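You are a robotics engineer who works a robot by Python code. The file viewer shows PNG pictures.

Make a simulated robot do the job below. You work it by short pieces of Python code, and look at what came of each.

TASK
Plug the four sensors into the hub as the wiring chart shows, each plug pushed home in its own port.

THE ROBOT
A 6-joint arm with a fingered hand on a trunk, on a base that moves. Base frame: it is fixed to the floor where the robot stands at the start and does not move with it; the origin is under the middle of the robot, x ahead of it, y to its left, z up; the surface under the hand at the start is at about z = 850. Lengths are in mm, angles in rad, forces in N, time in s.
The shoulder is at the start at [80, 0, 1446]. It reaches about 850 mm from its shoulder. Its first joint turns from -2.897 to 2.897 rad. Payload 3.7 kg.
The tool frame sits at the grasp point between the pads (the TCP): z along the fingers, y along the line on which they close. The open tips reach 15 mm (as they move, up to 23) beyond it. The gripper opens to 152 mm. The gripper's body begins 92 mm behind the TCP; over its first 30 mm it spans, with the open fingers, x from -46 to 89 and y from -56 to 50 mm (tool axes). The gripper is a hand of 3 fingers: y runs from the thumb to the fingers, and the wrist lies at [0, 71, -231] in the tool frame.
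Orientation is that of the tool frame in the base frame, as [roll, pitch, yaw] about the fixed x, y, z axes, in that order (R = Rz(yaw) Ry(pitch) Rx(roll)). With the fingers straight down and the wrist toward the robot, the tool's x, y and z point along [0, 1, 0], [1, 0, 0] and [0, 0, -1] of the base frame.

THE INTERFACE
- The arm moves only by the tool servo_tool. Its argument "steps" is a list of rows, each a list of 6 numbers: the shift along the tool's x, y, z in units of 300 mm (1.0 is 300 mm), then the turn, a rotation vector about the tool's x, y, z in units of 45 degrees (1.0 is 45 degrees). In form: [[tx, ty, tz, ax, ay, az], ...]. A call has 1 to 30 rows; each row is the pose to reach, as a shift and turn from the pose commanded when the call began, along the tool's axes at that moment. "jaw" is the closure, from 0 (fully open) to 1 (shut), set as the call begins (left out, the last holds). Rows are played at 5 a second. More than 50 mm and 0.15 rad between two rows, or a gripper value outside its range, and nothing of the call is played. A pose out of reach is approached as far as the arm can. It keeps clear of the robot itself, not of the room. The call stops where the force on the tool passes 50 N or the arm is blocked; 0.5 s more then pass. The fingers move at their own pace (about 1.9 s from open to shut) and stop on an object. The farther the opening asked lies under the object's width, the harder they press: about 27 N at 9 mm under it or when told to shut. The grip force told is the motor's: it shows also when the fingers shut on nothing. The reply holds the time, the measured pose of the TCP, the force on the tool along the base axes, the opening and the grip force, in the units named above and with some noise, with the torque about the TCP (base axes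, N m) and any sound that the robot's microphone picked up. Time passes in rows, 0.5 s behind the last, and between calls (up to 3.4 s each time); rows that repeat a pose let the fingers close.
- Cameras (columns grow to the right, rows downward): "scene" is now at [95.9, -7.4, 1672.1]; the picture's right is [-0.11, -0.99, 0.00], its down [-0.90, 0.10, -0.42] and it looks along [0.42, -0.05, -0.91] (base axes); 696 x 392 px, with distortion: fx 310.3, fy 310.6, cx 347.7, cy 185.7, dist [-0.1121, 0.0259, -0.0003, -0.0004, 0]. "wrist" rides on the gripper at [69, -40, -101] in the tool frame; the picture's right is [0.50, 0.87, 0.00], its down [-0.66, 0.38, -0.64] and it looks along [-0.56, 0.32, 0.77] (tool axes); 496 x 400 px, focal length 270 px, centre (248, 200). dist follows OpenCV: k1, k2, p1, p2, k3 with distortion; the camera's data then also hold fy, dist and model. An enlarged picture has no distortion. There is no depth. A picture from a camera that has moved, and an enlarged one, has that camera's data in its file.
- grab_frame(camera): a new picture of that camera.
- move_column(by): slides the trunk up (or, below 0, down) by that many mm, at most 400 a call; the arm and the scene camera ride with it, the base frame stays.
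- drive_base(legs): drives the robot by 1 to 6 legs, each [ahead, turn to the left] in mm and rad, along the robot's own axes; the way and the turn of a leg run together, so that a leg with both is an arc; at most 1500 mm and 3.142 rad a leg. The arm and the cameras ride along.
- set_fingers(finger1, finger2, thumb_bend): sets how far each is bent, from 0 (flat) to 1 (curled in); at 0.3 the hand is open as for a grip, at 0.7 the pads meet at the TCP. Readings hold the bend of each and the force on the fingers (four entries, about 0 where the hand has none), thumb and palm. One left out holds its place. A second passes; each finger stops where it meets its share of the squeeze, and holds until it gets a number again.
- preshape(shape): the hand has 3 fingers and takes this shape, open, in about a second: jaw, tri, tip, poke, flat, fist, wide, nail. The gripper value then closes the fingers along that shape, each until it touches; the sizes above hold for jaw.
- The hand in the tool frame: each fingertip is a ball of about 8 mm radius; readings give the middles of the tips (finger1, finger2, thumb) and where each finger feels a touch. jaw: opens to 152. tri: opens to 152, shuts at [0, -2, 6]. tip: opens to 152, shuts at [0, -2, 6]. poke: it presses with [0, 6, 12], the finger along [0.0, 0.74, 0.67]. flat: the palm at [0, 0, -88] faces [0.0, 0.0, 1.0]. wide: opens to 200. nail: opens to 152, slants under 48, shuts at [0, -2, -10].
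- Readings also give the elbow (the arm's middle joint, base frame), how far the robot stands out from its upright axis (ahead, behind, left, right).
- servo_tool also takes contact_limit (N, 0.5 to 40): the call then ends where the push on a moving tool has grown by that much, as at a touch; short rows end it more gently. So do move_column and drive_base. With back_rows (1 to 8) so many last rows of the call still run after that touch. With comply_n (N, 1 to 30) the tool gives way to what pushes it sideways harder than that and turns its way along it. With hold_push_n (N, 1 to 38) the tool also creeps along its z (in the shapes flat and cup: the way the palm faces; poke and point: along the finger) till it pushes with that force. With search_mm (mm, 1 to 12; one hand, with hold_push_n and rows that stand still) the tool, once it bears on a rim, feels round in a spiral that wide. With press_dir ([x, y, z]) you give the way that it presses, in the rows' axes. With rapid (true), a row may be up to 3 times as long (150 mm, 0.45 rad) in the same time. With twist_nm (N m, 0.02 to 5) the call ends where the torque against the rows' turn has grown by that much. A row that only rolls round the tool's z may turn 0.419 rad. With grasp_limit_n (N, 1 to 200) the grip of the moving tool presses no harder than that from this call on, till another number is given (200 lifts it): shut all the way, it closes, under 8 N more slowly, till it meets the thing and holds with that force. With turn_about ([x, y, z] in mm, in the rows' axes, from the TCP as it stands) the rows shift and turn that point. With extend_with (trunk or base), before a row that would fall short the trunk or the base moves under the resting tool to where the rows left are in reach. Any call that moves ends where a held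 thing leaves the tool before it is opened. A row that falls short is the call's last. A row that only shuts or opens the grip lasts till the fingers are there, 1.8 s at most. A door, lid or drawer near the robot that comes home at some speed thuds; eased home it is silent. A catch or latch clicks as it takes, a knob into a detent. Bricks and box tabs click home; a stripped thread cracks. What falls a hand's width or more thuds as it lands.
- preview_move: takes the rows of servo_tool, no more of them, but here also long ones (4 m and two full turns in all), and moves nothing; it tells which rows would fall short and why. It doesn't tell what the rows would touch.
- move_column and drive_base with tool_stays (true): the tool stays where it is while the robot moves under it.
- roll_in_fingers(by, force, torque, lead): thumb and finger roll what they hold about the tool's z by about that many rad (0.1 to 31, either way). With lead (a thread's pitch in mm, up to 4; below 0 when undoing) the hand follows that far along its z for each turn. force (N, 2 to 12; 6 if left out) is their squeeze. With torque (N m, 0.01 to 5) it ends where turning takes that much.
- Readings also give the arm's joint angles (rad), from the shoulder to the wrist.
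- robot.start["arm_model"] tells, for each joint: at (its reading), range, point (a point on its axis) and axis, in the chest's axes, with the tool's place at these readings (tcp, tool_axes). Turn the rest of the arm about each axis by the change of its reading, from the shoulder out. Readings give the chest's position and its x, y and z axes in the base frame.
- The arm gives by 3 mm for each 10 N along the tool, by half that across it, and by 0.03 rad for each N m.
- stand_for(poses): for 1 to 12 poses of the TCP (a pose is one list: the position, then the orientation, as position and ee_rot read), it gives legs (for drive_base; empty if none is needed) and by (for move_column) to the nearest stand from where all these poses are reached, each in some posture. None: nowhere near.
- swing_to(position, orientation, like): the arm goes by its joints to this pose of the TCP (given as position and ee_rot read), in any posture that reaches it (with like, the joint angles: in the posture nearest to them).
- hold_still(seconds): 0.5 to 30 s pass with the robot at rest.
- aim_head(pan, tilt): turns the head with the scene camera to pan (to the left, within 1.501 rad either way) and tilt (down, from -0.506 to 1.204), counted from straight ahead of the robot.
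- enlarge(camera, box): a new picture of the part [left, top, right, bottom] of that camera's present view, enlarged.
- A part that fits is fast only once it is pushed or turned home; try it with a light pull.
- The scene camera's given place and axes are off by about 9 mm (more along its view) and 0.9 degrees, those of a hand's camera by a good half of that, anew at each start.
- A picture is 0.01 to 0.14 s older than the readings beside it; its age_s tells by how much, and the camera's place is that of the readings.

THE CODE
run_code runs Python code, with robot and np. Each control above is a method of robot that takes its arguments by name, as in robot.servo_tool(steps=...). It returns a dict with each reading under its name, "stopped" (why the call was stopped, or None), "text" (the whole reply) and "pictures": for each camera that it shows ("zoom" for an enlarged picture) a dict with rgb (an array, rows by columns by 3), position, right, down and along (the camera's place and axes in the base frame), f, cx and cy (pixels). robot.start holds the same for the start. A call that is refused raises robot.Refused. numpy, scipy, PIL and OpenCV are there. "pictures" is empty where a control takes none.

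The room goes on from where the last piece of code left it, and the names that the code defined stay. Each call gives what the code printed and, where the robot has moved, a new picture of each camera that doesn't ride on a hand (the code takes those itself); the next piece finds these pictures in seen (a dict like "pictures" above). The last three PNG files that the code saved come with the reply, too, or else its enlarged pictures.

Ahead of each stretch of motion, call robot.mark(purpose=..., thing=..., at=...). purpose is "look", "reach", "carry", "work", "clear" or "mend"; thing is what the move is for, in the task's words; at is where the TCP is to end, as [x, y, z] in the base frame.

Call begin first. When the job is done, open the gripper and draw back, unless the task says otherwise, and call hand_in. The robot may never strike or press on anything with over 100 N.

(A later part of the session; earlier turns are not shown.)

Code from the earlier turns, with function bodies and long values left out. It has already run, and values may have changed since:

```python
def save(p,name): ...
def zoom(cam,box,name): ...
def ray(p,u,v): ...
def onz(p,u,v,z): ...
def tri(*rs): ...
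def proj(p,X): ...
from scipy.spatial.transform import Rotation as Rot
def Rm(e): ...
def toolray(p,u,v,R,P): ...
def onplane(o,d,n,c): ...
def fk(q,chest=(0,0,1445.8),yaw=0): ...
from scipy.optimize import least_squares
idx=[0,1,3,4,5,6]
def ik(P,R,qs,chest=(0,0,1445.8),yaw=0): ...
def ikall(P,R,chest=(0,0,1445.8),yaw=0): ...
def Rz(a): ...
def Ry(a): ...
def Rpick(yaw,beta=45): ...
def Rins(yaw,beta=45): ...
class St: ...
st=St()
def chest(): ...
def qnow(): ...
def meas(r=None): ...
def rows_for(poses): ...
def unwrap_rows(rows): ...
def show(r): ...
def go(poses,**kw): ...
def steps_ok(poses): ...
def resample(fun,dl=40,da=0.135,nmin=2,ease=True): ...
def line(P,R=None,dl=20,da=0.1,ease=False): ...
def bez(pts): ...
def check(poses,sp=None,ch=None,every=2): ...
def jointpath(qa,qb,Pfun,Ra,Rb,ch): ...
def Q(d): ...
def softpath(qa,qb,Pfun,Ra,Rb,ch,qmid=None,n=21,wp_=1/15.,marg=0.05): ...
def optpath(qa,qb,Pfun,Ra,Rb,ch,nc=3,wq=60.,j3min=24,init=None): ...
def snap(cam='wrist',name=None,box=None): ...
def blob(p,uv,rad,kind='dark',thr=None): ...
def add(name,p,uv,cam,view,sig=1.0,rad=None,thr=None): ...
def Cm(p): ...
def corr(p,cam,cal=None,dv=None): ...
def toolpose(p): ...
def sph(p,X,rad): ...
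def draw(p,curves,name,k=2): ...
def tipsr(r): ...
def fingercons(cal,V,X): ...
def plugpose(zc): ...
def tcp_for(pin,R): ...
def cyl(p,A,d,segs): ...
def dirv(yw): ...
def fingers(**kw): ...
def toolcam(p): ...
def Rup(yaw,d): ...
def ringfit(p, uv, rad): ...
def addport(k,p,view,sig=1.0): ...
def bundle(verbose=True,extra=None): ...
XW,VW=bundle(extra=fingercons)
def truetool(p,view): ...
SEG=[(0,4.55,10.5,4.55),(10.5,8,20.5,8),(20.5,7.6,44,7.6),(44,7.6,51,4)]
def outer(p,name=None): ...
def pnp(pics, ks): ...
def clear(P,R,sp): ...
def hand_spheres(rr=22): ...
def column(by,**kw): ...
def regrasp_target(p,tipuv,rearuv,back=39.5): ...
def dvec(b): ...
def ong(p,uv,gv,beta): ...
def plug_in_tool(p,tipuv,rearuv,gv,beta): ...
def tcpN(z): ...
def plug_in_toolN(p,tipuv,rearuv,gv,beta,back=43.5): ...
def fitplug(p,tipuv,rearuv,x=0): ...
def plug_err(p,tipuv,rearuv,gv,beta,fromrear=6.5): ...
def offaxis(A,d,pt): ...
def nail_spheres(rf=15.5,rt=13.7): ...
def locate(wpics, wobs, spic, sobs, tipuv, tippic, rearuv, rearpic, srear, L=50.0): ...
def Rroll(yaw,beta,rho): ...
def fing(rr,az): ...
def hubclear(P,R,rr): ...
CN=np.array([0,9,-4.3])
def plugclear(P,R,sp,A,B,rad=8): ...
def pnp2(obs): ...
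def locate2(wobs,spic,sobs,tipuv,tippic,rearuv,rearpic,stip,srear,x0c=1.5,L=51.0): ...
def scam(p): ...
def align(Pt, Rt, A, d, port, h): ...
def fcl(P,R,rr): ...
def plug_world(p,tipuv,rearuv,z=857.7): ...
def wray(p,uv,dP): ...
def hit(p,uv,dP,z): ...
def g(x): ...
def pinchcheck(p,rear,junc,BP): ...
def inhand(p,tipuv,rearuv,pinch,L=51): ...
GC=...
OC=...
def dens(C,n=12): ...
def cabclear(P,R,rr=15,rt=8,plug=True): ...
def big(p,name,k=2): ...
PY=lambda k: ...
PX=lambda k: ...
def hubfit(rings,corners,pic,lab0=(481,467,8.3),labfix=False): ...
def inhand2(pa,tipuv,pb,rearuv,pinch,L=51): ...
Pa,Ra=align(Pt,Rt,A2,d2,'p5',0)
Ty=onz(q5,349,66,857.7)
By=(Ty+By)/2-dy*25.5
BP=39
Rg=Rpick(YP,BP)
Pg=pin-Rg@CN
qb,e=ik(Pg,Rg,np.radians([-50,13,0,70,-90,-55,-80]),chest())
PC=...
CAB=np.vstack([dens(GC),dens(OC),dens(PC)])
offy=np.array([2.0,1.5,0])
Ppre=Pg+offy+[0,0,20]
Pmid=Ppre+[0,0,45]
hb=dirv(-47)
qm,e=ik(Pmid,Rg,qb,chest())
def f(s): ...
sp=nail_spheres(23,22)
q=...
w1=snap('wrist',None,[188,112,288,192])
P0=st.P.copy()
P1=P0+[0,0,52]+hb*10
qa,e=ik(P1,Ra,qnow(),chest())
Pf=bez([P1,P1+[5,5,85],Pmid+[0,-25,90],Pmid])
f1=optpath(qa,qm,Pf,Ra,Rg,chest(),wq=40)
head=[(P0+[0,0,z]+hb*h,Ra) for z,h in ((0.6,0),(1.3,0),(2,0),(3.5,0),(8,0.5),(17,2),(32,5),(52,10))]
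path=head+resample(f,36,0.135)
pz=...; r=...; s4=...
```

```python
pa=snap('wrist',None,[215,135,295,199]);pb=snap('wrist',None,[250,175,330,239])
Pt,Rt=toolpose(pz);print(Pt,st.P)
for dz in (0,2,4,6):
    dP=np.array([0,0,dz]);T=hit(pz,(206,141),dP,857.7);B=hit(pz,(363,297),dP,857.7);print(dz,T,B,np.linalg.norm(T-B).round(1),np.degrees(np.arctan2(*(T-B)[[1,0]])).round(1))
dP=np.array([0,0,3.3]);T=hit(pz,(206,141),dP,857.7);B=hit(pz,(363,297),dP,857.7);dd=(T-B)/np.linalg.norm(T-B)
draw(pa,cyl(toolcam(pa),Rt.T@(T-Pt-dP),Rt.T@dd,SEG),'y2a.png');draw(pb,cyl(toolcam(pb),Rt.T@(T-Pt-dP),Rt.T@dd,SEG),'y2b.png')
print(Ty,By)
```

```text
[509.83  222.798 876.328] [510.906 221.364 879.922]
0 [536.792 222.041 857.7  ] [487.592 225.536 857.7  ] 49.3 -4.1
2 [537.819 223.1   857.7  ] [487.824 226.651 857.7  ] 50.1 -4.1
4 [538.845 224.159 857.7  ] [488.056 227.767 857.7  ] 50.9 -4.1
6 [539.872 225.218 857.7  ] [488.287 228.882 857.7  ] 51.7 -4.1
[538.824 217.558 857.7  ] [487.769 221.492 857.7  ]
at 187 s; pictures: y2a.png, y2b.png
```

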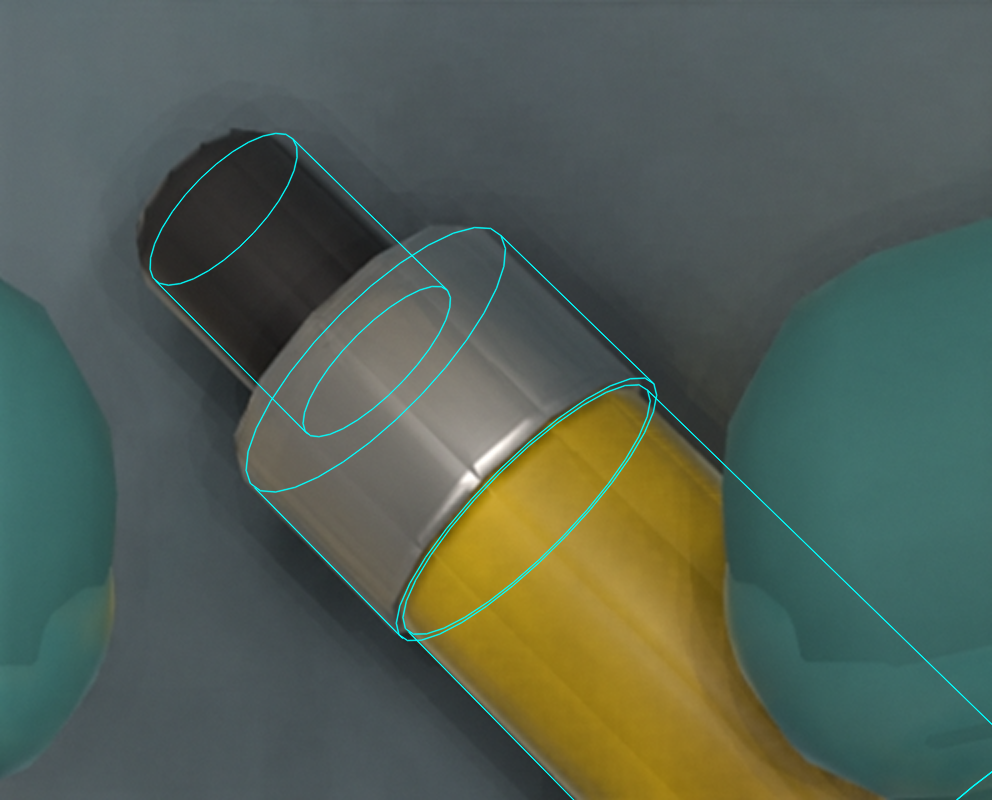

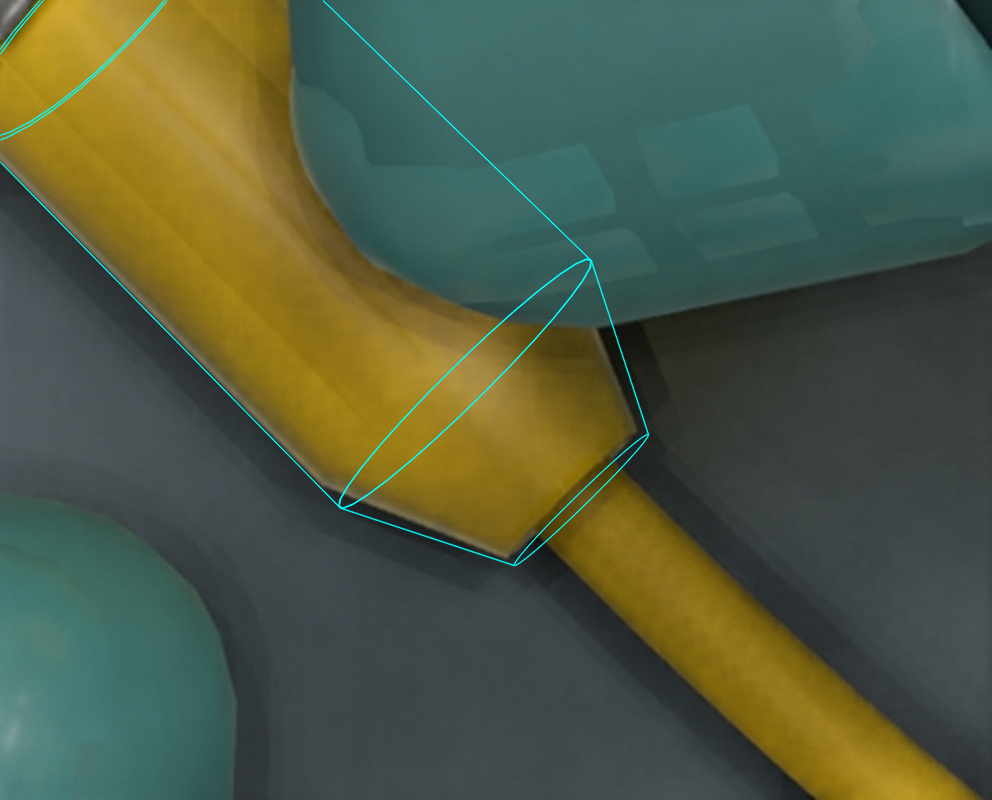

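```python
offp=st.P-(Pt+dP);pin=B+dd*12.2;pin[2]=857.6;Pg=pin-Rg@CN+offp;print(Pg)
robot.mark(purpose='reach',thing='yellow plug (B1)',at=Pg.round(1).tolist())
P0=st.P.copy()
rows=[(np.r_[P0[:2]+(Pg-P0)[:2]*0.7,Pg[2]+15.5],Rg),(Pg+[0,0,10.5],Rg),(Pg+[0,0,6.5],Rg),(Pg+[0,0,3.6],Rg),(Pg+[0,0,2],Rg),(Pg+[0,0,1.0],Rg)]
r=go(rows,contact_limit=4.5)
if r['stopped']: st.P=np.r_[Pg[:2],Pg[2]+1.5];st.R=Rg
pz=snap('wrist','y3z.png',[150,95,350,256])
```

```text
[510.892 224.332 860.216]
t 188.4 | stopped None | position [510.1, 225.8, 859.3] | ee_rot [-2.463, -0.005, -1.64] | ft_force [-0.2, 0.3, 1.9] | torque [0.09, 0.01, -0.01] | gripper_width 28.5 | finger_force 0.1 | bend [0.69, 0.68, 0.55] | finger forces [0.0, 2.1, 0.1, 0.1, 0.0, 0.0] | fingertips [[19.0, 10.6, -10.1], [-19.3, 10.7, -10.2], [0.1, -22.5, -10.5]] | q [-46.   7.  78. -79. -50. -94.] chest [-0.7, 0.6, 1387.0]
   touch [None, [-38.2, 27.9, -9.1], None]
   joints allow a turn about the tool's z of [5.236, -0.524]
at 188 s; pictures: scene, y3z.png
```

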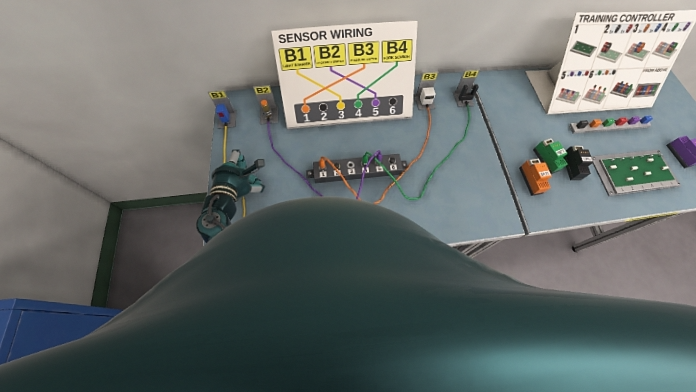

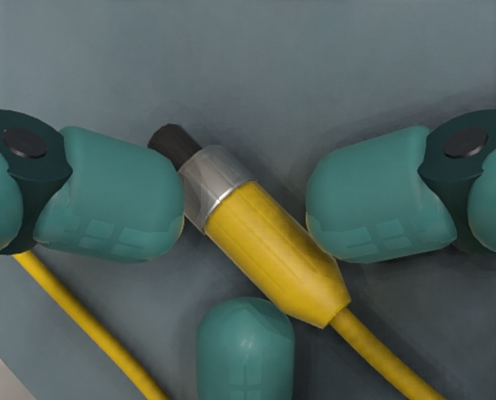

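```python
pinchcheck(pz,(335,316),(226,208),BP)
gv0=CN@np.array([0,np.sin(np.radians(BP)),np.cos(np.radians(BP))])+0.5
Bq=ong(pz,(335,316),gv0,BP);Nq=ong(pz,(226,208),gv0,BP);dq=(Nq-Bq)/np.linalg.norm(Nq-Bq);t=(CN-Bq)@dq;ex=(Bq+dq*t)[0];print(t,ex)
if 10.5<t<14 and abs(ex)<2:
    P1=st.P+[0,0,-1.6]
    robot.mark(purpose='reach',thing='yellow plug (B1): grip',at=P1.round(1).tolist())
    r=go([(P1,Rg)]*2,jaw=0.86)
    r=go([(P1,Rg)]*3,jaw=1.0,grasp_limit_n=15)
    pz=snap('wrist','y4z.png',[150,95,350,256])
```

```text
axis below pinch -1.5 len(30.5) 29.7 pinch from rear 12.7 x there 1.7 yaw 1.1
axis below pinch 0 len(30.5) 30.2 pinch from rear 12.6 x there 0.8 yaw 1.1
axis below pinch 1.5 len(30.5) 30.6 pinch from rear 12.4 x there -0.2 yaw 1.1
axis below pinch 3 len(30.5) 31.0 pinch from rear 12.3 x there -1.1 yaw 1.1
axis below pinch 4.5 len(30.5) 31.4 pinch from rear 12.1 x there -2.1 yaw 1.1
12.535751060777043 0.4518782569685579
t 189.3 | stopped None | position [508.5, 225.9, 859.0] | ee_rot [-2.465, -0.002, -1.642] | ft_force [-0.6, 1.9, 4.4] | torque [0.09, 0.16, -0.06] | gripper_width 19.6 | finger_force 0.1 | bend [0.72, 0.72, 0.98] | finger forces [9.4, 11.7, 0.0, 0.1, 0.0, 0.0] | fingertips [[14.5, 7.4, -12.5], [-15.3, 8.0, -12.2], [-0.6, -12.3, -16.3]] | q [-46.   7.  78. -79. -50. -93.] chest [-1.2, 0.0, 1386.4]
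   touch [[7.0, 9.4, -4.3], [-7.1, 10.3, -5.7], None]
   joints allow a turn about the tool's z of [5.236, -0.524]
t 190.8 | stopped None | position [508.7, 225.9, 859.2] | ee_rot [-2.464, -0.002, -1.641] | ft_force [-1.4, 1.1, 4.8] | torque [0.09, 0.08, 0.05] | gripper_width 13.6 | finger_force 10.2 | bend [0.72, 0.72, 0.93] | finger forces [7.1, 9.4, 0.1, 0.1, 2.9, 0.0] | fingertips [[13.5, 8.0, -9.1], [-15.2, 8.4, -11.6], [0.0, -8.3, -13.5]] | q [-46.   7.  78. -80. -50. -93.] chest [-1.1, 0.1, 1386.4]
   mean force [-0.83, 0.36, 5.28]
   touch [[7.1, 10.0, -2.9], [-7.7, 9.9, -3.4], [0.4, -2.7, -5.3]]
   joints allow a turn about the tool's z of [5.236, -0.524]
at 191 s; pictures: scene, y4z.png
```

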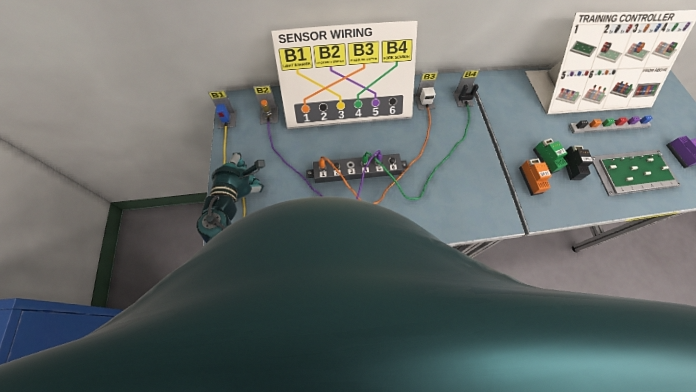

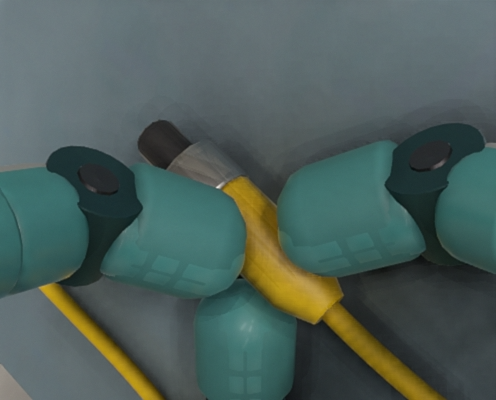

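```python
wprev=w1
P0=st.P.copy()
robot.mark(purpose='carry',thing='yellow plug (B1) to port 3',at=(XW['p3']+[0,0,45]).round(1).tolist())
r=go([(P0+[0,y,z],Rg) for y,z in ((0,3),(0,8),(0,15),(-1,24),(-3,33))])
pz=snap('wrist','y5z.png',[150,95,350,256]);pa=snap('wrist',None,[200,120,275,180]);pb=snap('wrist',None,[245,185,313,240]);big(pa,'y5a.png');big(pb,'y5b.png')
```

```text
t 192.3 | stopped None | position [508.9, 222.0, 890.4] | ee_rot [-2.466, -0.008, -1.642] | ft_force [-0.2, 0.4, 0.1] | torque [0.0, 0.0, 0.0] | gripper_width 10.3 | finger_force 14.6 | bend [0.72, 0.72, 0.92] | finger forces [13.9, 13.4, 0.0, 0.0, 2.5, 0.0] | fingertips [[13.5, 8.0, -9.1], [-13.7, 7.8, -11.3], [0.2, -6.8, -11.7]] | q [ -46.    6.   87.  -74.  -52. -102.] chest [0.4, -0.1, 1387.0]
   touch [[7.1, 10.3, -4.3], [-7.5, 10.2, -4.4], [-0.3, -0.8, -4.7]]
   joints allow a turn about the tool's z of [5.411, -0.698]
at 192 s; pictures: scene, y5z.png, y5a.png, y5b.png
```

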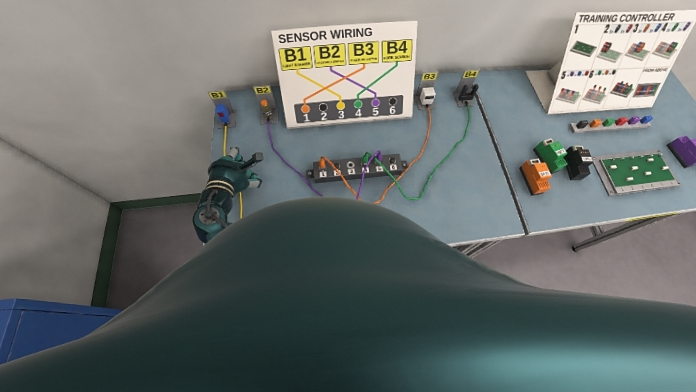

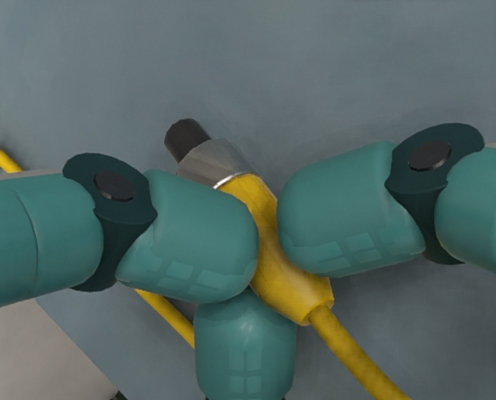

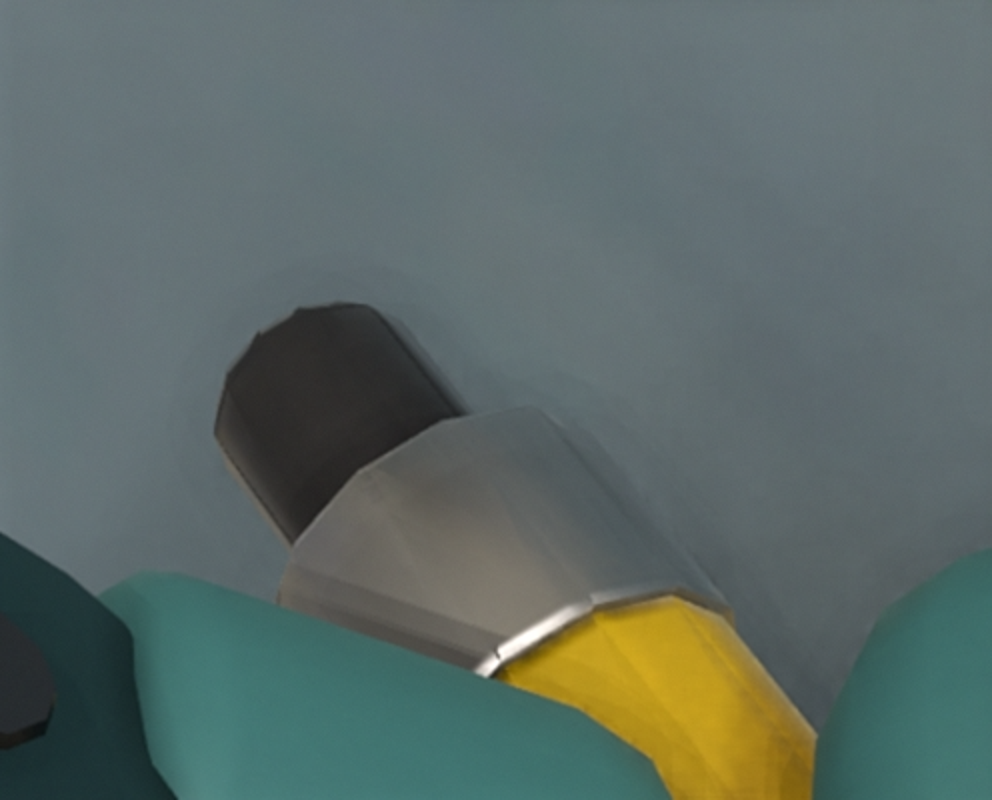

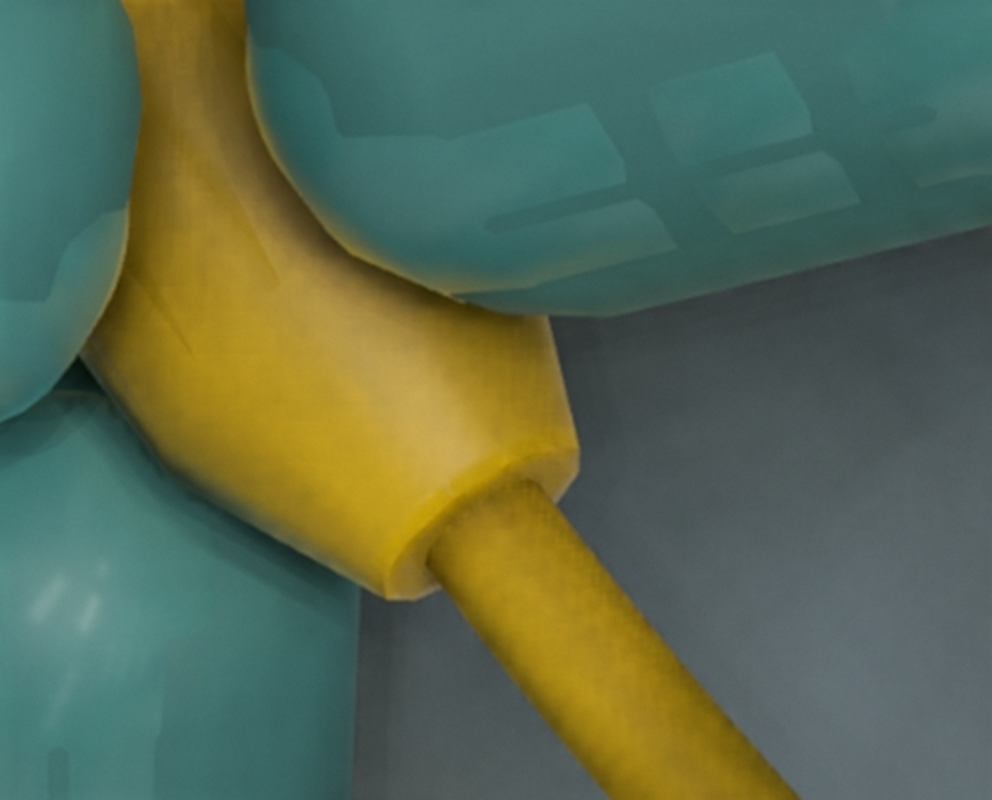

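```python
A,d=inhand2(pa,(154.5,194.5),pb,(241,261),np.array([-0.2,10.0,-4.3]))
q_=corr(s4,'s');off=np.array([276,150])-proj(q_,XW['p3']);q_['cx']+=off[0];q_['cy']+=off[1]
prof=lambda s: np.interp(s,[0,8,20,55,93,133,160,190],[938,947,951,944,925,897,868,853])
pts=[(493.8,-145.2,880),(493.8,-145.2,919)]
for uv in [(415,80),(400,93),(380,113),(360,140),(347,168),(335,215),(322,265),(308,315)]:
    z=940
    for _ in range(30):
        X=onz(q_,*uv,z);z=0.5*z+0.5*prof(np.hypot(X[0]-493.8,X[1]+145.2))
    pts.append(tuple(X.round()))
PC=np.array(pts,float);print(PC)
CAB=np.vstack([dens(GC),dens(OC),dens(PC)]);CR=np.where((CAB[:,2]<920)&(CAB[:,0]>492),8,2.3)
BETA=52;DIR=d.copy();TIP=A.copy()
XW['p3']=np.array([PX(3),PY(3),878.0])
CABall=CAB.copy();CRall=CR.copy()
for yw in (-35,-41,-47,-53,-59):
    R=Rup(yw,DIR)
    for h in (11,-10.5):
        P=XW['p3']+[0,0,h]-R@TIP;q,e=ik(P,R,np.radians([16,40,0,58,0,-92,-151]),chest());o=[]
        for C in (GC,OC,PC):
            CAB=dens(C);CR=np.where((CAB[:,2]<920)&(CAB[:,0]>492),8,2.3);o.append((cabclear(P,R)[0],cabclear(P,R,20,19.5,False)[0]))
        print(yw,h,np.degrees(q[idx]).round(),round(e,1),np.array(o).tolist(),cabclear(P,R)[2:])
CAB,CR=CABall,CRall
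```

```text
A [ -1.119 -15.349  28.635] B [ -0.16   15.659 -11.844] beta 52.5 yaw 1.1 pinch from tip 41.6 [0.  0.1 0.1 0.1]
[[ 493.8 -145.2  880. ]
 [ 493.8 -145.2  919. ]
 [ 489.  -139.   947. ]
 [ 480.  -130.   951. ]
 [ 471.  -119.   948. ]
 [ 458.  -107.   945. ]
 [ 447.   -99.   939. ]
 [ 426.   -91.   928. ]
 [ 406.   -82.   915. ]
 [ 386.   -73.   899. ]]
-35 11 [  14.   38.   61.   -2.  -97. -159.] 0.0 [[4.2, 5.2], [36.7, 33.9], [2.6, 0.8]] [29.2 44.3]
-35 -10.5 [  14.   38.   56.   -2.  -92. -159.] 0.0 [[-5.8, -4.8], [34.0, 30.7], [-10.6, -11.5]] [ 9.1 26.3]
-41 11 [  15.   37.   62.   -2.  -98. -154.] 0.0 [[7.3, 8.7], [40.1, 37.5], [2.5, 0.8]] [28.6 45. ]
-41 -10.5 [  15.   37.   58.   -2.  -93. -154.] 0.0 [[-1.7, -0.2], [37.3, 33.9], [-10.3, -12.3]] [ 7.9 27.5]
-47 11 [  16.   37.   64.   -2.  -99. -149.] 0.0 [[8.5, 9.4], [43.4, 41.3], [2.8, 1.3]] [28.2 45.7]
-47 -10.5 [  16.   36.   59.   -2.  -94. -149.] 0.0 [[0.7, 2.0], [40.5, 37.4], [-10.2, -12.3]] [ 7.  28.7]
-53 11 [  17.   35.   66.   -2. -100. -144.] 0.0 [[5.4, 6.2], [44.2, 43.4], [3.4, 2.7]] [28.  46.5]
-53 -10.5 [  17.   35.   61.   -2.  -95. -144.] 0.0 [[3.8, 5.1], [37.6, 36.0], [-10.0, -11.1]] [ 6.5 29.9]
-59 11 [  17.   34.   68.   -3. -101. -139.] 0.0 [[1.9, 2.7], [41.5, 40.6], [4.9, 4.8]] [28.  47.2]
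-59 -10.5 [  17.   34.   64.   -3.  -97. -139.] 0.0 [[1.9, 2.7], [34.3, 32.4], [-8.3, -8.7]] [ 6.5 31.1]
at 192 s; pictures: none, as the robot has not moved
```

```python
YW=-51;Ri=Rup(YW,DIR);offi=np.array([-1.5,2.4,1.5]);Pi=XW['p3']+[0,0,10]-Ri@TIP+offi
qa,e=ik(st.P,st.R,qnow(),chest());Pm=Pi+[0,0,50];qb,e=ik(Pm,Ri,np.radians([17,35,0,66,-2,-100,-144]),chest());print(np.degrees(qb[idx]).round(),e)
Pf=bez([st.P,st.P+[-12,-25,115],Pm+[-6,0,62],Pm]);f1=optpath(qa,qb,Pf,st.R,Ri,chest(),wq=40)
def f(s):
    if s<=0.85: return f1(s/0.85)
    return Pm+(Pi-Pm)*(s-0.85)/0.15,Ri
path=resample(f,22,0.12);sp=nail_spheres(15,8)
q=qnow();print(len(path),steps_ok(path));cl=[]
for i,(P,R) in enumerate(path):
    q,e=ik(P,R,q,chest());cl.append(cabclear(P-offi,R));print(i,P.round(),(P+R@TIP).round(),np.degrees(q[idx]).round(),round(e,1),cl[-1],clear(P,R,sp)[2:4])
pv=robot.preview_move(steps=unwrap_rows(rows_for(path+[(Pi-[0,0,22],Ri),(Pi-[0,0,34],Ri)])))['text'];print(pv)
```

```text
[  16.   37.   74.   -2. -110. -146.] 1.5336540857916471e-13
23 [np.float64(20.712615923406474), 0.11296010945181928]
0 [510. 220. 903.] [540. 217. 890.] [ -46.    6.   89.  -72.  -56. -104.] 0.0 [151.3 197.9 136.2 191.2] [146. 122.]
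1 [509. 211. 921.] [537. 206. 907.] [ -46.    8.   92.  -69.  -63. -109.] 0.0 [150.3 187.9 140.2 193.1] [155. 127.]
2 [507. 198. 937.] [534. 190. 922.] [ -46.   10.   95.  -65.  -70. -113.] 0.0 [146.8 172.1 141.7 191.9] [164. 130.]
3 [505. 182. 950.] [531. 172. 933.] [ -44.   12.   97.  -63.  -76. -117.] 0.0 [141.1 154.6 140.6 187.7] [170. 134.]
4 [504. 164. 961.] [527. 153. 942.] [ -41.   14.  100.  -60.  -82. -121.] 0.0 [131.5 136.6 135.5 179.4] [176. 137.]
5 [502. 146. 970.] [524. 133. 950.] [ -39.   15.  101.  -58.  -87. -125.] 0.0 [121.3 118.7 130.9 170.8] [180. 140.]
6 [501. 127. 979.] [521. 113. 957.] [ -35.   17.  103.  -55.  -91. -129.] 0.0 [109.1 101.4 127.3 162.4] [184. 144.]
7 [500. 107. 986.] [517.  93. 962.] [ -32.   18.  104.  -53.  -95. -132.] 0.0 [ 97.8  85.  125.2 154.6] [187. 146.]
8 [499.  87. 991.] [514.  73. 967.] [ -28.   20.  105.  -50.  -98. -135.] 0.0 [ 87.2  68.5 123.7 146.9] [188. 148.]
9 [498.  67. 996.] [512.  53. 971.] [ -24.   21.  106.  -48. -101. -138.] 0.0 [ 76.6  52.1 122.4 138.6] [188. 149.]
10 [ 498.   47. 1000.] [509.  33. 973.] [ -20.   23.  106.  -45. -103. -141.] 0.0 [ 67.8  38.3 122.9 131. ] [187. 148.]
11 [ 497.   26. 1002.] [507.  13. 974.] [ -16.   24.  105.  -41. -105. -144.] 0.0 [ 60.6  29.4 122.  123.8] [185. 146.]
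12 [ 497.    6. 1003.] [505.  -7. 974.] [ -11.   25.  104.  -38. -107. -146.] 0.0 [ 56.5  27.8 122.6 118.1] [182. 143.]
13 [ 497.  -15. 1001.] [504. -26. 971.] [  -6.   27.  102.  -33. -108. -148.] 0.0 [ 55.7  31.2 121.8 113.7] [178. 138.]
14 [497. -35. 997.] [502. -45. 967.] [  -1.   29.   98.  -28. -109. -150.] 0.0 [ 55.1  39.6 117.7 109.1] [172. 132.]
15 [497. -53. 991.] [500. -60. 959.] [   4.   31.   94.  -22. -110. -150.] 0.0 [ 57.   43.4 108.3 104. ] [165. 123.]
16 [497. -65. 984.] [497. -68. 951.] [   8.   33.   88.  -16. -110. -150.] 0.0 [44.6 32.4 97.8 99.2] [159. 117.]
17 [496. -71. 978.] [495. -71. 945.] [  12.   34.   83.  -10. -110. -149.] 0.0 [34.5 27.7 88.1 95. ] [153. 113.]
18 [495. -73. 973.] [493. -70. 941.] [  15.   36.   77.   -5. -110. -147.] 0.0 [27.  27.5 80.2 90.9] [150. 112.]
19 [495. -72. 961.] [492. -68. 929.] [  16.   36.   73.   -2. -108. -146.] 0.0 [18.4 23.7 66.4 79.7] [143. 110.]
20 [495. -72. 940.] [492. -68. 908.] [  16.   36.   70.   -2. -104. -146.] 0.0 [11.  21.7 45.7 61.8] [133.  99.]
21 [495. -72. 928.] [492. -68. 896.] [  16.   36.   67.   -2. -101. -146.] 0.0 [ 6.6 21.7 33.2 50.7] [126.  91.]
22 [495. -72. 922.] [492. -68. 890.] [  16.   35.   66.   -2. -100. -145.] 0.0 [ 2.5 21.7 27.  45.4] [123.  88.]
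every row is in reach
fingertips at the last pose, as now bent (base frame): [[484.0, -80.0, 899.0], [506.0, -63.0, 900.0], [503.0, -82.0, 892.0]]
at 192 s; pictures: scene
```

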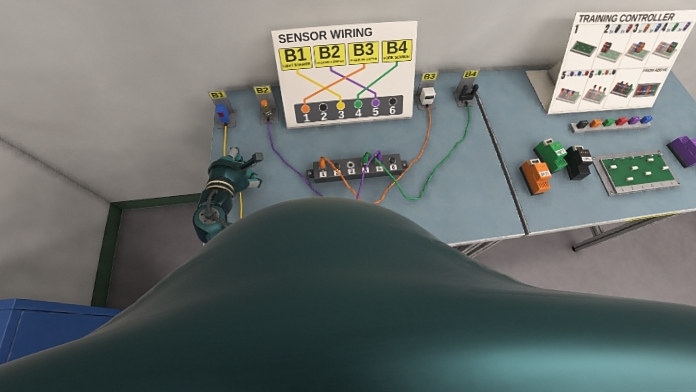

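```python
robot.mark(purpose='carry',thing='yellow plug (B1) to port 3',at=Pi.round(1).tolist())
r=go(path)
pw=snap('wrist','y6w.png');w1=snap('wrist',None,[188,105,268,169]);big(w1,'y6a.png');w3=snap('wrist',None,[245,185,313,240]);big(w3,'y6c.png')
```

```text
t 197.4 | stopped None | position [495.2, -70.3, 918.6] | ee_rot [2.489, -0.021, -2.459] | ft_force [0.3, 0.0, -0.6] | torque [0.0, -0.01, -0.01] | gripper_width 10.7 | finger_force 15.0 | bend [0.72, 0.72, 0.93] | finger forces [13.9, 14.6, 0.0, 0.0, 4.5, 0.0] | fingertips [[13.5, 8.0, -9.1], [-13.9, 8.1, -9.2], [0.3, -6.5, -12.2]] | q [  16.   35.   66.   -3. -100. -145.] chest [0.5, -0.1, 1387.0]
   touch [[7.7, 8.9, -2.8], [-7.7, 9.9, -3.4], [0.2, -0.9, -6.1]]
   joints allow a turn about the tool's z of [0.873, -0.524]
at 198 s; pictures: scene, y6w.png, y6a.png, y6c.png
```

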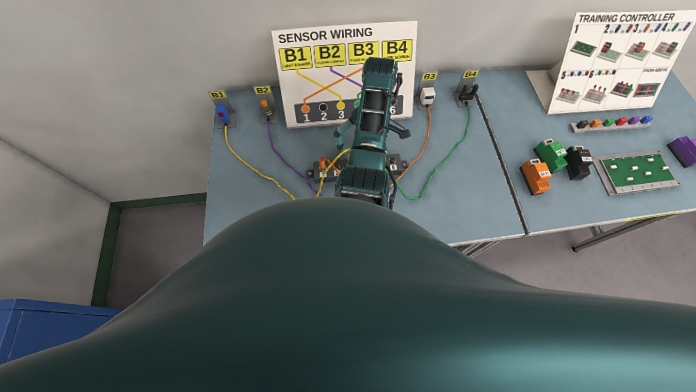

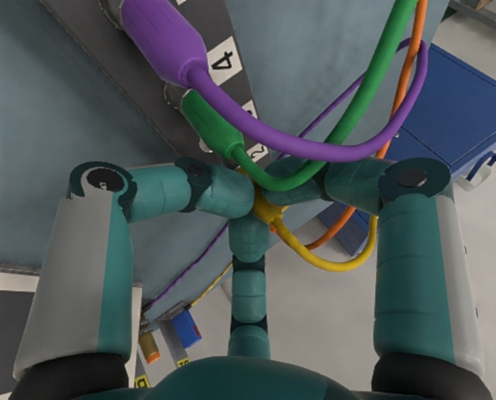

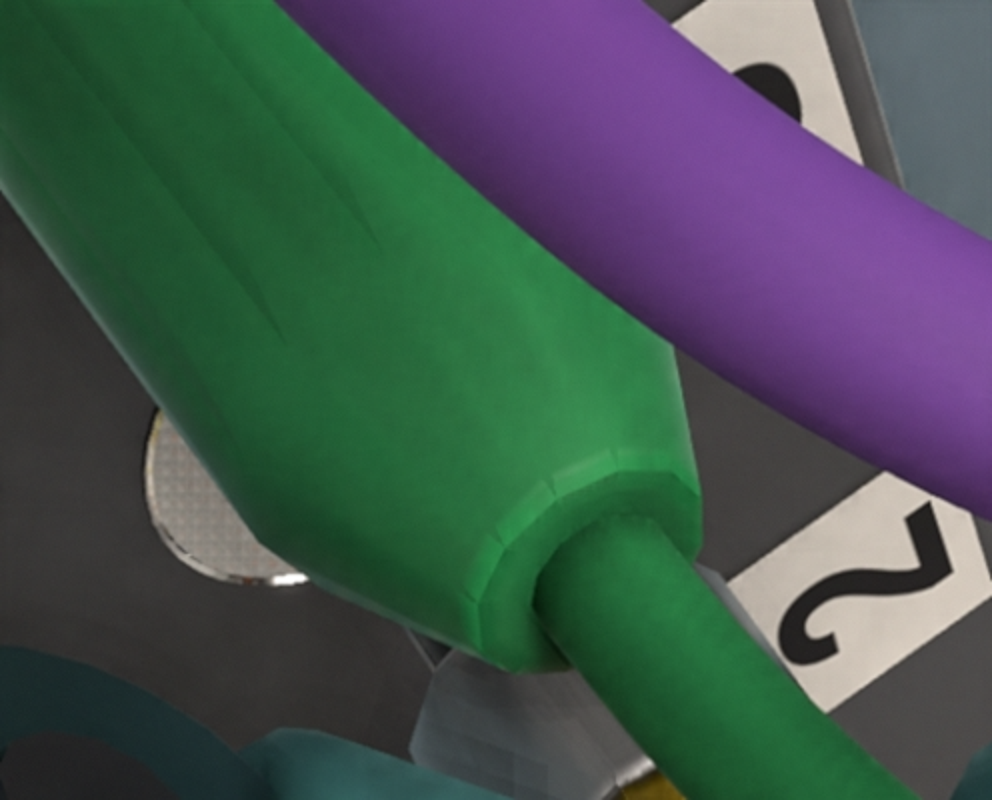

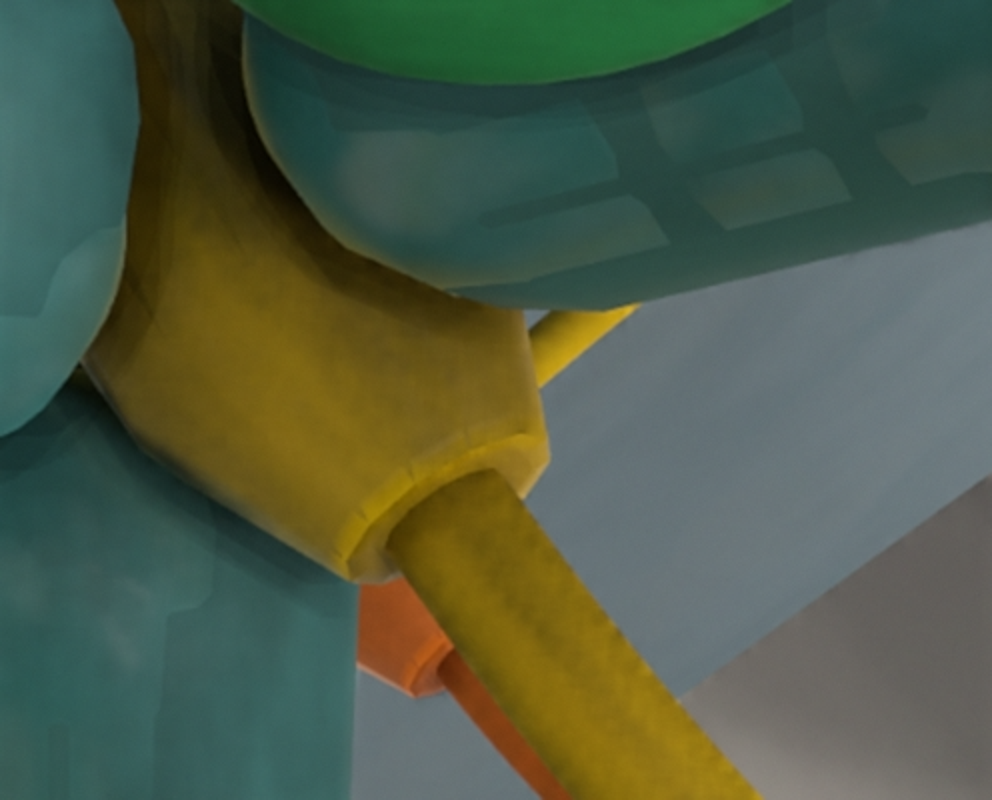

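```python
s1=snap('scene','y7s.png',[320,140,376,182])
w2=snap('wrist',None,[150,20,275,121]);big(w2,'y7b.png')
w4=snap('wrist',None,[212,138,268,183]);big(w4,'y7c.png')
```

```text
at 198 s; pictures: y7s.png, y7b.png, y7c.png
```

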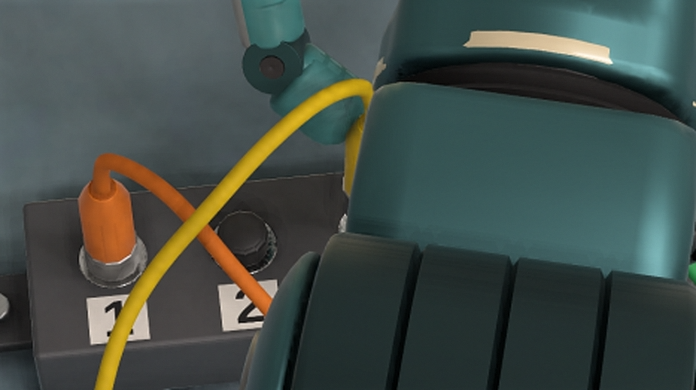

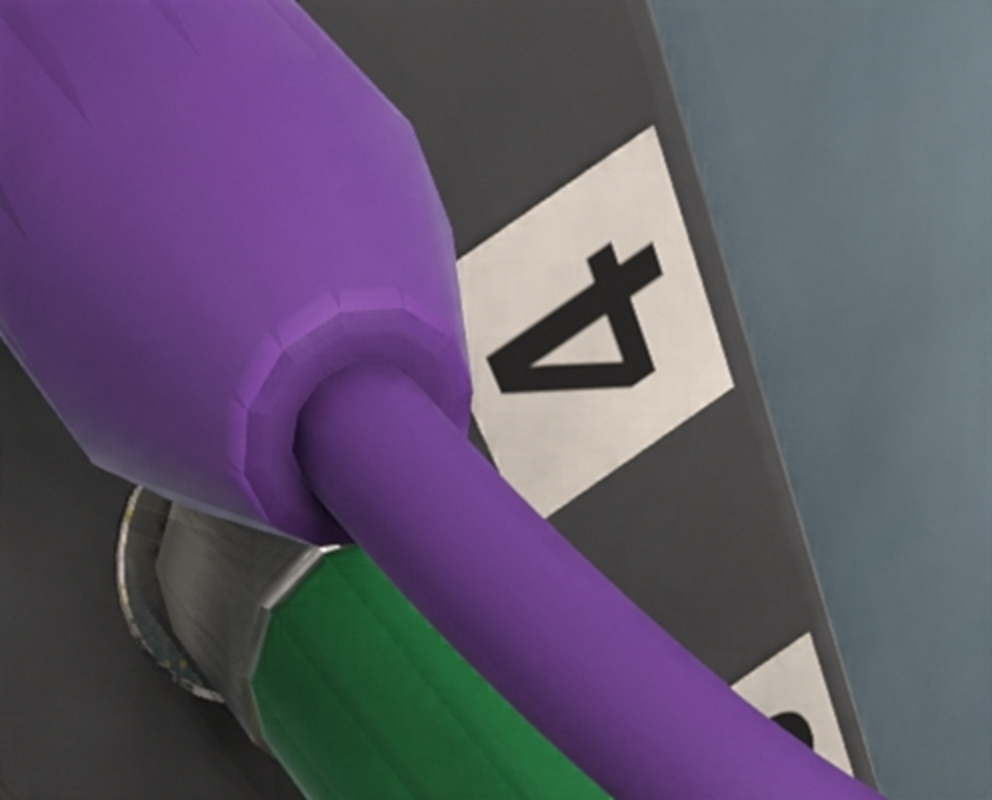

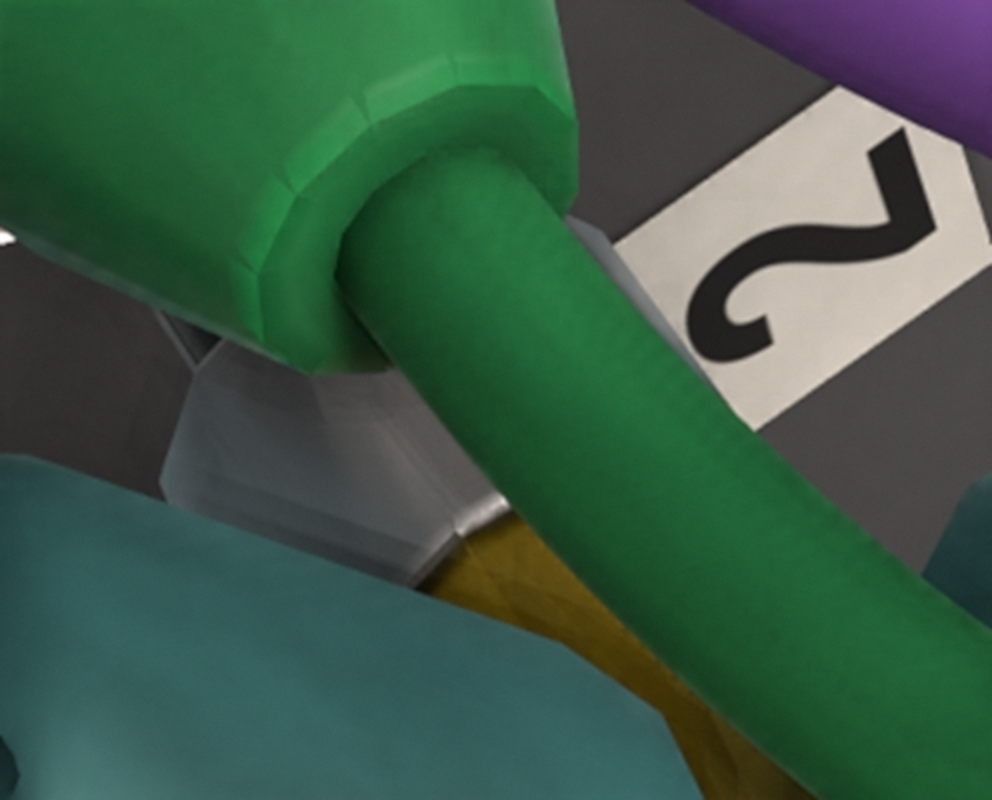

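```python
rings=[(w1,3,[(158,410),(146,460),(152,510),(180,555),(230,581),(280,584)]),(w2,4,[(135,487),(116,540),(117,590),(140,645),(180,685),(210,700)])]
corners=[(w2,4,'fr',(654,125)),(w2,4,'fl',(735,387)),(w2,3,'fr',(809,632))]
# label edges as extra constraints
def hubfit2(rings,corners,edges,pic):
    Pt0,Rt0_=toolpose(pic);lab=(481.124,466.308,8.381)
    def hit(p,uv,x,z):
        o,d=ray(toolcam(p),*(np.array(uv)/2+0.25));R=Rot.from_rotvec(x[3:6]).as_matrix()@Rt0_;o=Pt0+x[:3]+R@o;d=R@d;return o+d*(z-o[2])/d[2]
    def g(x):
        res=[]
        for p,k,pts in rings: res+=[(np.linalg.norm(hit(p,uv,x,877.7)[:2]-[PX(k),PY(k)])-9.9)/0.15 for uv in pts]
        for p,k,kind,uv in corners:
            X=hit(p,uv,x,877.4);res+=list((X[:2]-[(lab[0] if kind[0]=='b' else lab[1])+0.075*(k-1),PY(k)+(lab[2] if kind[1]=='l' else -lab[2])])/0.15)
        for p,k,kind,uv in edges:
            X=hit(p,uv,x,877.4);res.append({'l':X[1]-PY(k)-lab[2],'r':X[1]-PY(k)+lab[2],'b':X[0]-lab[0]-0.075*(k-1),'f':X[0]-lab[1]-0.075*(k-1)}[kind]/0.15)
        return np.r_[res,x[:3]/4,(x[3:6]-np.radians([0,-0.2,0.15]))/0.004]
    s=least_squares(g,np.zeros(6),x_scale='jac');x=s.x
    C=np.linalg.inv(s.jac.T@s.jac);print('hubfit',x[:3],np.degrees(x[3:6]),'cost',round(2*s.cost,1),'sd',np.sqrt(np.diag(C))[:3],g(x).round(1))
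    return Pt0+x[:3],Rot.from_rotvec(x[3:6]).as_matrix()@Rt0_
edges=[(w2,4,'r',(460,260)),(w2,4,'l',(548,518)),(w2,4,'b',(485,445)),(w2,3,'r',(735,685)),(w4,2,'r',(615,243)),(w4,2,'r',(835,88)),(w4,2,'l',(757,430)),(w4,2,'l',(985,268)),(w4,2,'f',(975,190)),(w1,3,'f',(862,160))]
Pt,Rt=hubfit2(rings,corners,edges,w1);print(Pt,st.P)
def silres(o,dr,A,d,r):
    n=np.cross(dr,d);n/=np.linalg.norm(n);return abs((A-o)@n)-r
def cirres(o,dr,A,d,s,r):
    C=A-d*s;X=o+dr*((C-o)@d)/(dr@d);return np.linalg.norm(X-C)-r
R2=lambda p,uv: ray(toolcam(p),*(np.array(uv)/2+0.25))
print('old picture: tip sil',[round(silres(*R2(pa,uv),TIP,DIR,4.55),2) for uv in [(225,452),(288,542),(400,333),(462,410)]],
 'nut front',[round(cirres(*R2(pa,uv),TIP,DIR,10.5,8),2) for uv in [(278,600),(293,548),(360,470),(443,420),(537,407)]],
 'junction',[round(cirres(*R2(pa,uv),TIP,DIR,20.5,7.6),2) for uv in [(500,668),(600,613),(675,597)]])
```

```text
hubfit [ 1.518 -4.585 -1.14 ] [-0.171 -0.261  0.08 ] cost 10.0 sd [0.11  0.165 0.196] [ 0.3 -0.2 -0.9 -0.8 -0.2 -0.2  0.2  0.9  0.4 -0.5 -0.3  0.2 -0.1 -0.6 -0.5  0.3  0.3 -0.4  0.1  1.2  0.9  0.5 -0.  -0.5  0.8 -0.2  0.4  0.2  0.4 -1.1 -0.3
 -0.7 -0.3 -0.3]
[496.644 -74.551 918.853] [495.039 -72.308 921.581]
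old picture: tip sil [np.float64(-0.24), np.float64(-0.13), np.float64(-0.2), np.float64(-0.15)] nut front [np.float64(-0.43), np.float64(0.04), np.float64(0.24), np.float64(0.21), np.float64(-0.1)] junction [np.float64(-0.38), np.float64(-0.67), np.float64(-0.45)]
at 198 s; pictures: none, as the robot has not moved
```

```python
q1=corr(s1,'s');off=np.array([113.5,263.5])-proj(q1,XW['p1']);print(off);q1['cx']+=off[0];q1['cy']+=off[1]
pinch=np.array([-0.1,9.7,-3.8])
def g(x):
    A=x[:3];B=x[3:];d=(A-B)/np.linalg.norm(A-B);res=[(np.linalg.norm(A-B)-51)/0.2]
    res+=list((proj(toolcam(w3),B)-np.array([448,510])/2)/2.0)
    res+=[silres(*R2(w4,uv),A,d,4.37)/0.12 for uv in [(158,313),(194,366)]]
    res+=[cirres(*R2(w4,uv),A,d,10.5,r_)/0.25 for uv,r_ in [((160,483),7.8),((197,372),8.05),((222,340),8.1),((605,232),7.9),((570,216),8.0)]]
    res+=[silres(*R2(w4,uv),A,d,7.85)/0.15 for uv in [(650,295),(700,368)]]
    res+=[cirres(*R2(w4,uv),A,d,20.5,7.1)/0.3 for uv in [(420,588),(465,540),(512,513)]]
    v=pinch-B;v=v-(v@d)*d;res+=list(v/0.9)
    res+=[silres(*ray(q1,*uv),Pt+Rt@A,Rt@d,7.55)/0.4 for uv in [(345.5,145),(344.5,170),(344,190)]]
    return np.array(res)
s=least_squares(g,np.r_[TIP,TIP-51*DIR]);A=s.x[:3];B=s.x[3:];d=(A-B)/np.linalg.norm(A-B)
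C=np.linalg.inv(s.jac.T@s.jac)
print(A,B,'cost',2*s.cost,g(s.x).round(1),'sd',np.sqrt(np.diag(Rt@C[:3,:3]@Rt.T)))
print('before',TIP,'tip err',Pt+Rt@A-XW['p3'],'dir',Rt@d,'unchanged would be',Pt+Rt@TIP-XW['p3'])
draw(w4,cyl(toolcam(w4),A,d,SEG),'y8a.png');draw(s1,cyl(q1,Pt+Rt@A,Rt@d,SEG),'y8s.png');draw(w3,cyl(toolcam(w3),A,d,SEG),'y8c.png')
```

```text
[-0.59   6.074]
[ -0.689 -14.675  30.585] [ -1.023  15.068 -10.819] cost 5.028018766514554 [-0.1  0.2 -0.1  0.4  0.4  0.3  0.3  0.1  0.6 -0.9  1.1  0.5 -0.5  0.5 -0.3  1.  -0.2 -0.2  0.   0.3  0.4] sd [0.08  0.417 0.157]
before [ -1.119 -15.349  28.635] tip err [-1.14   1.067  7.594] dir [-0.033  0.004 -0.999] unchanged would be [0.29  0.022 8.737]
at 198 s; pictures: y8a.png, y8s.png, y8c.png
```

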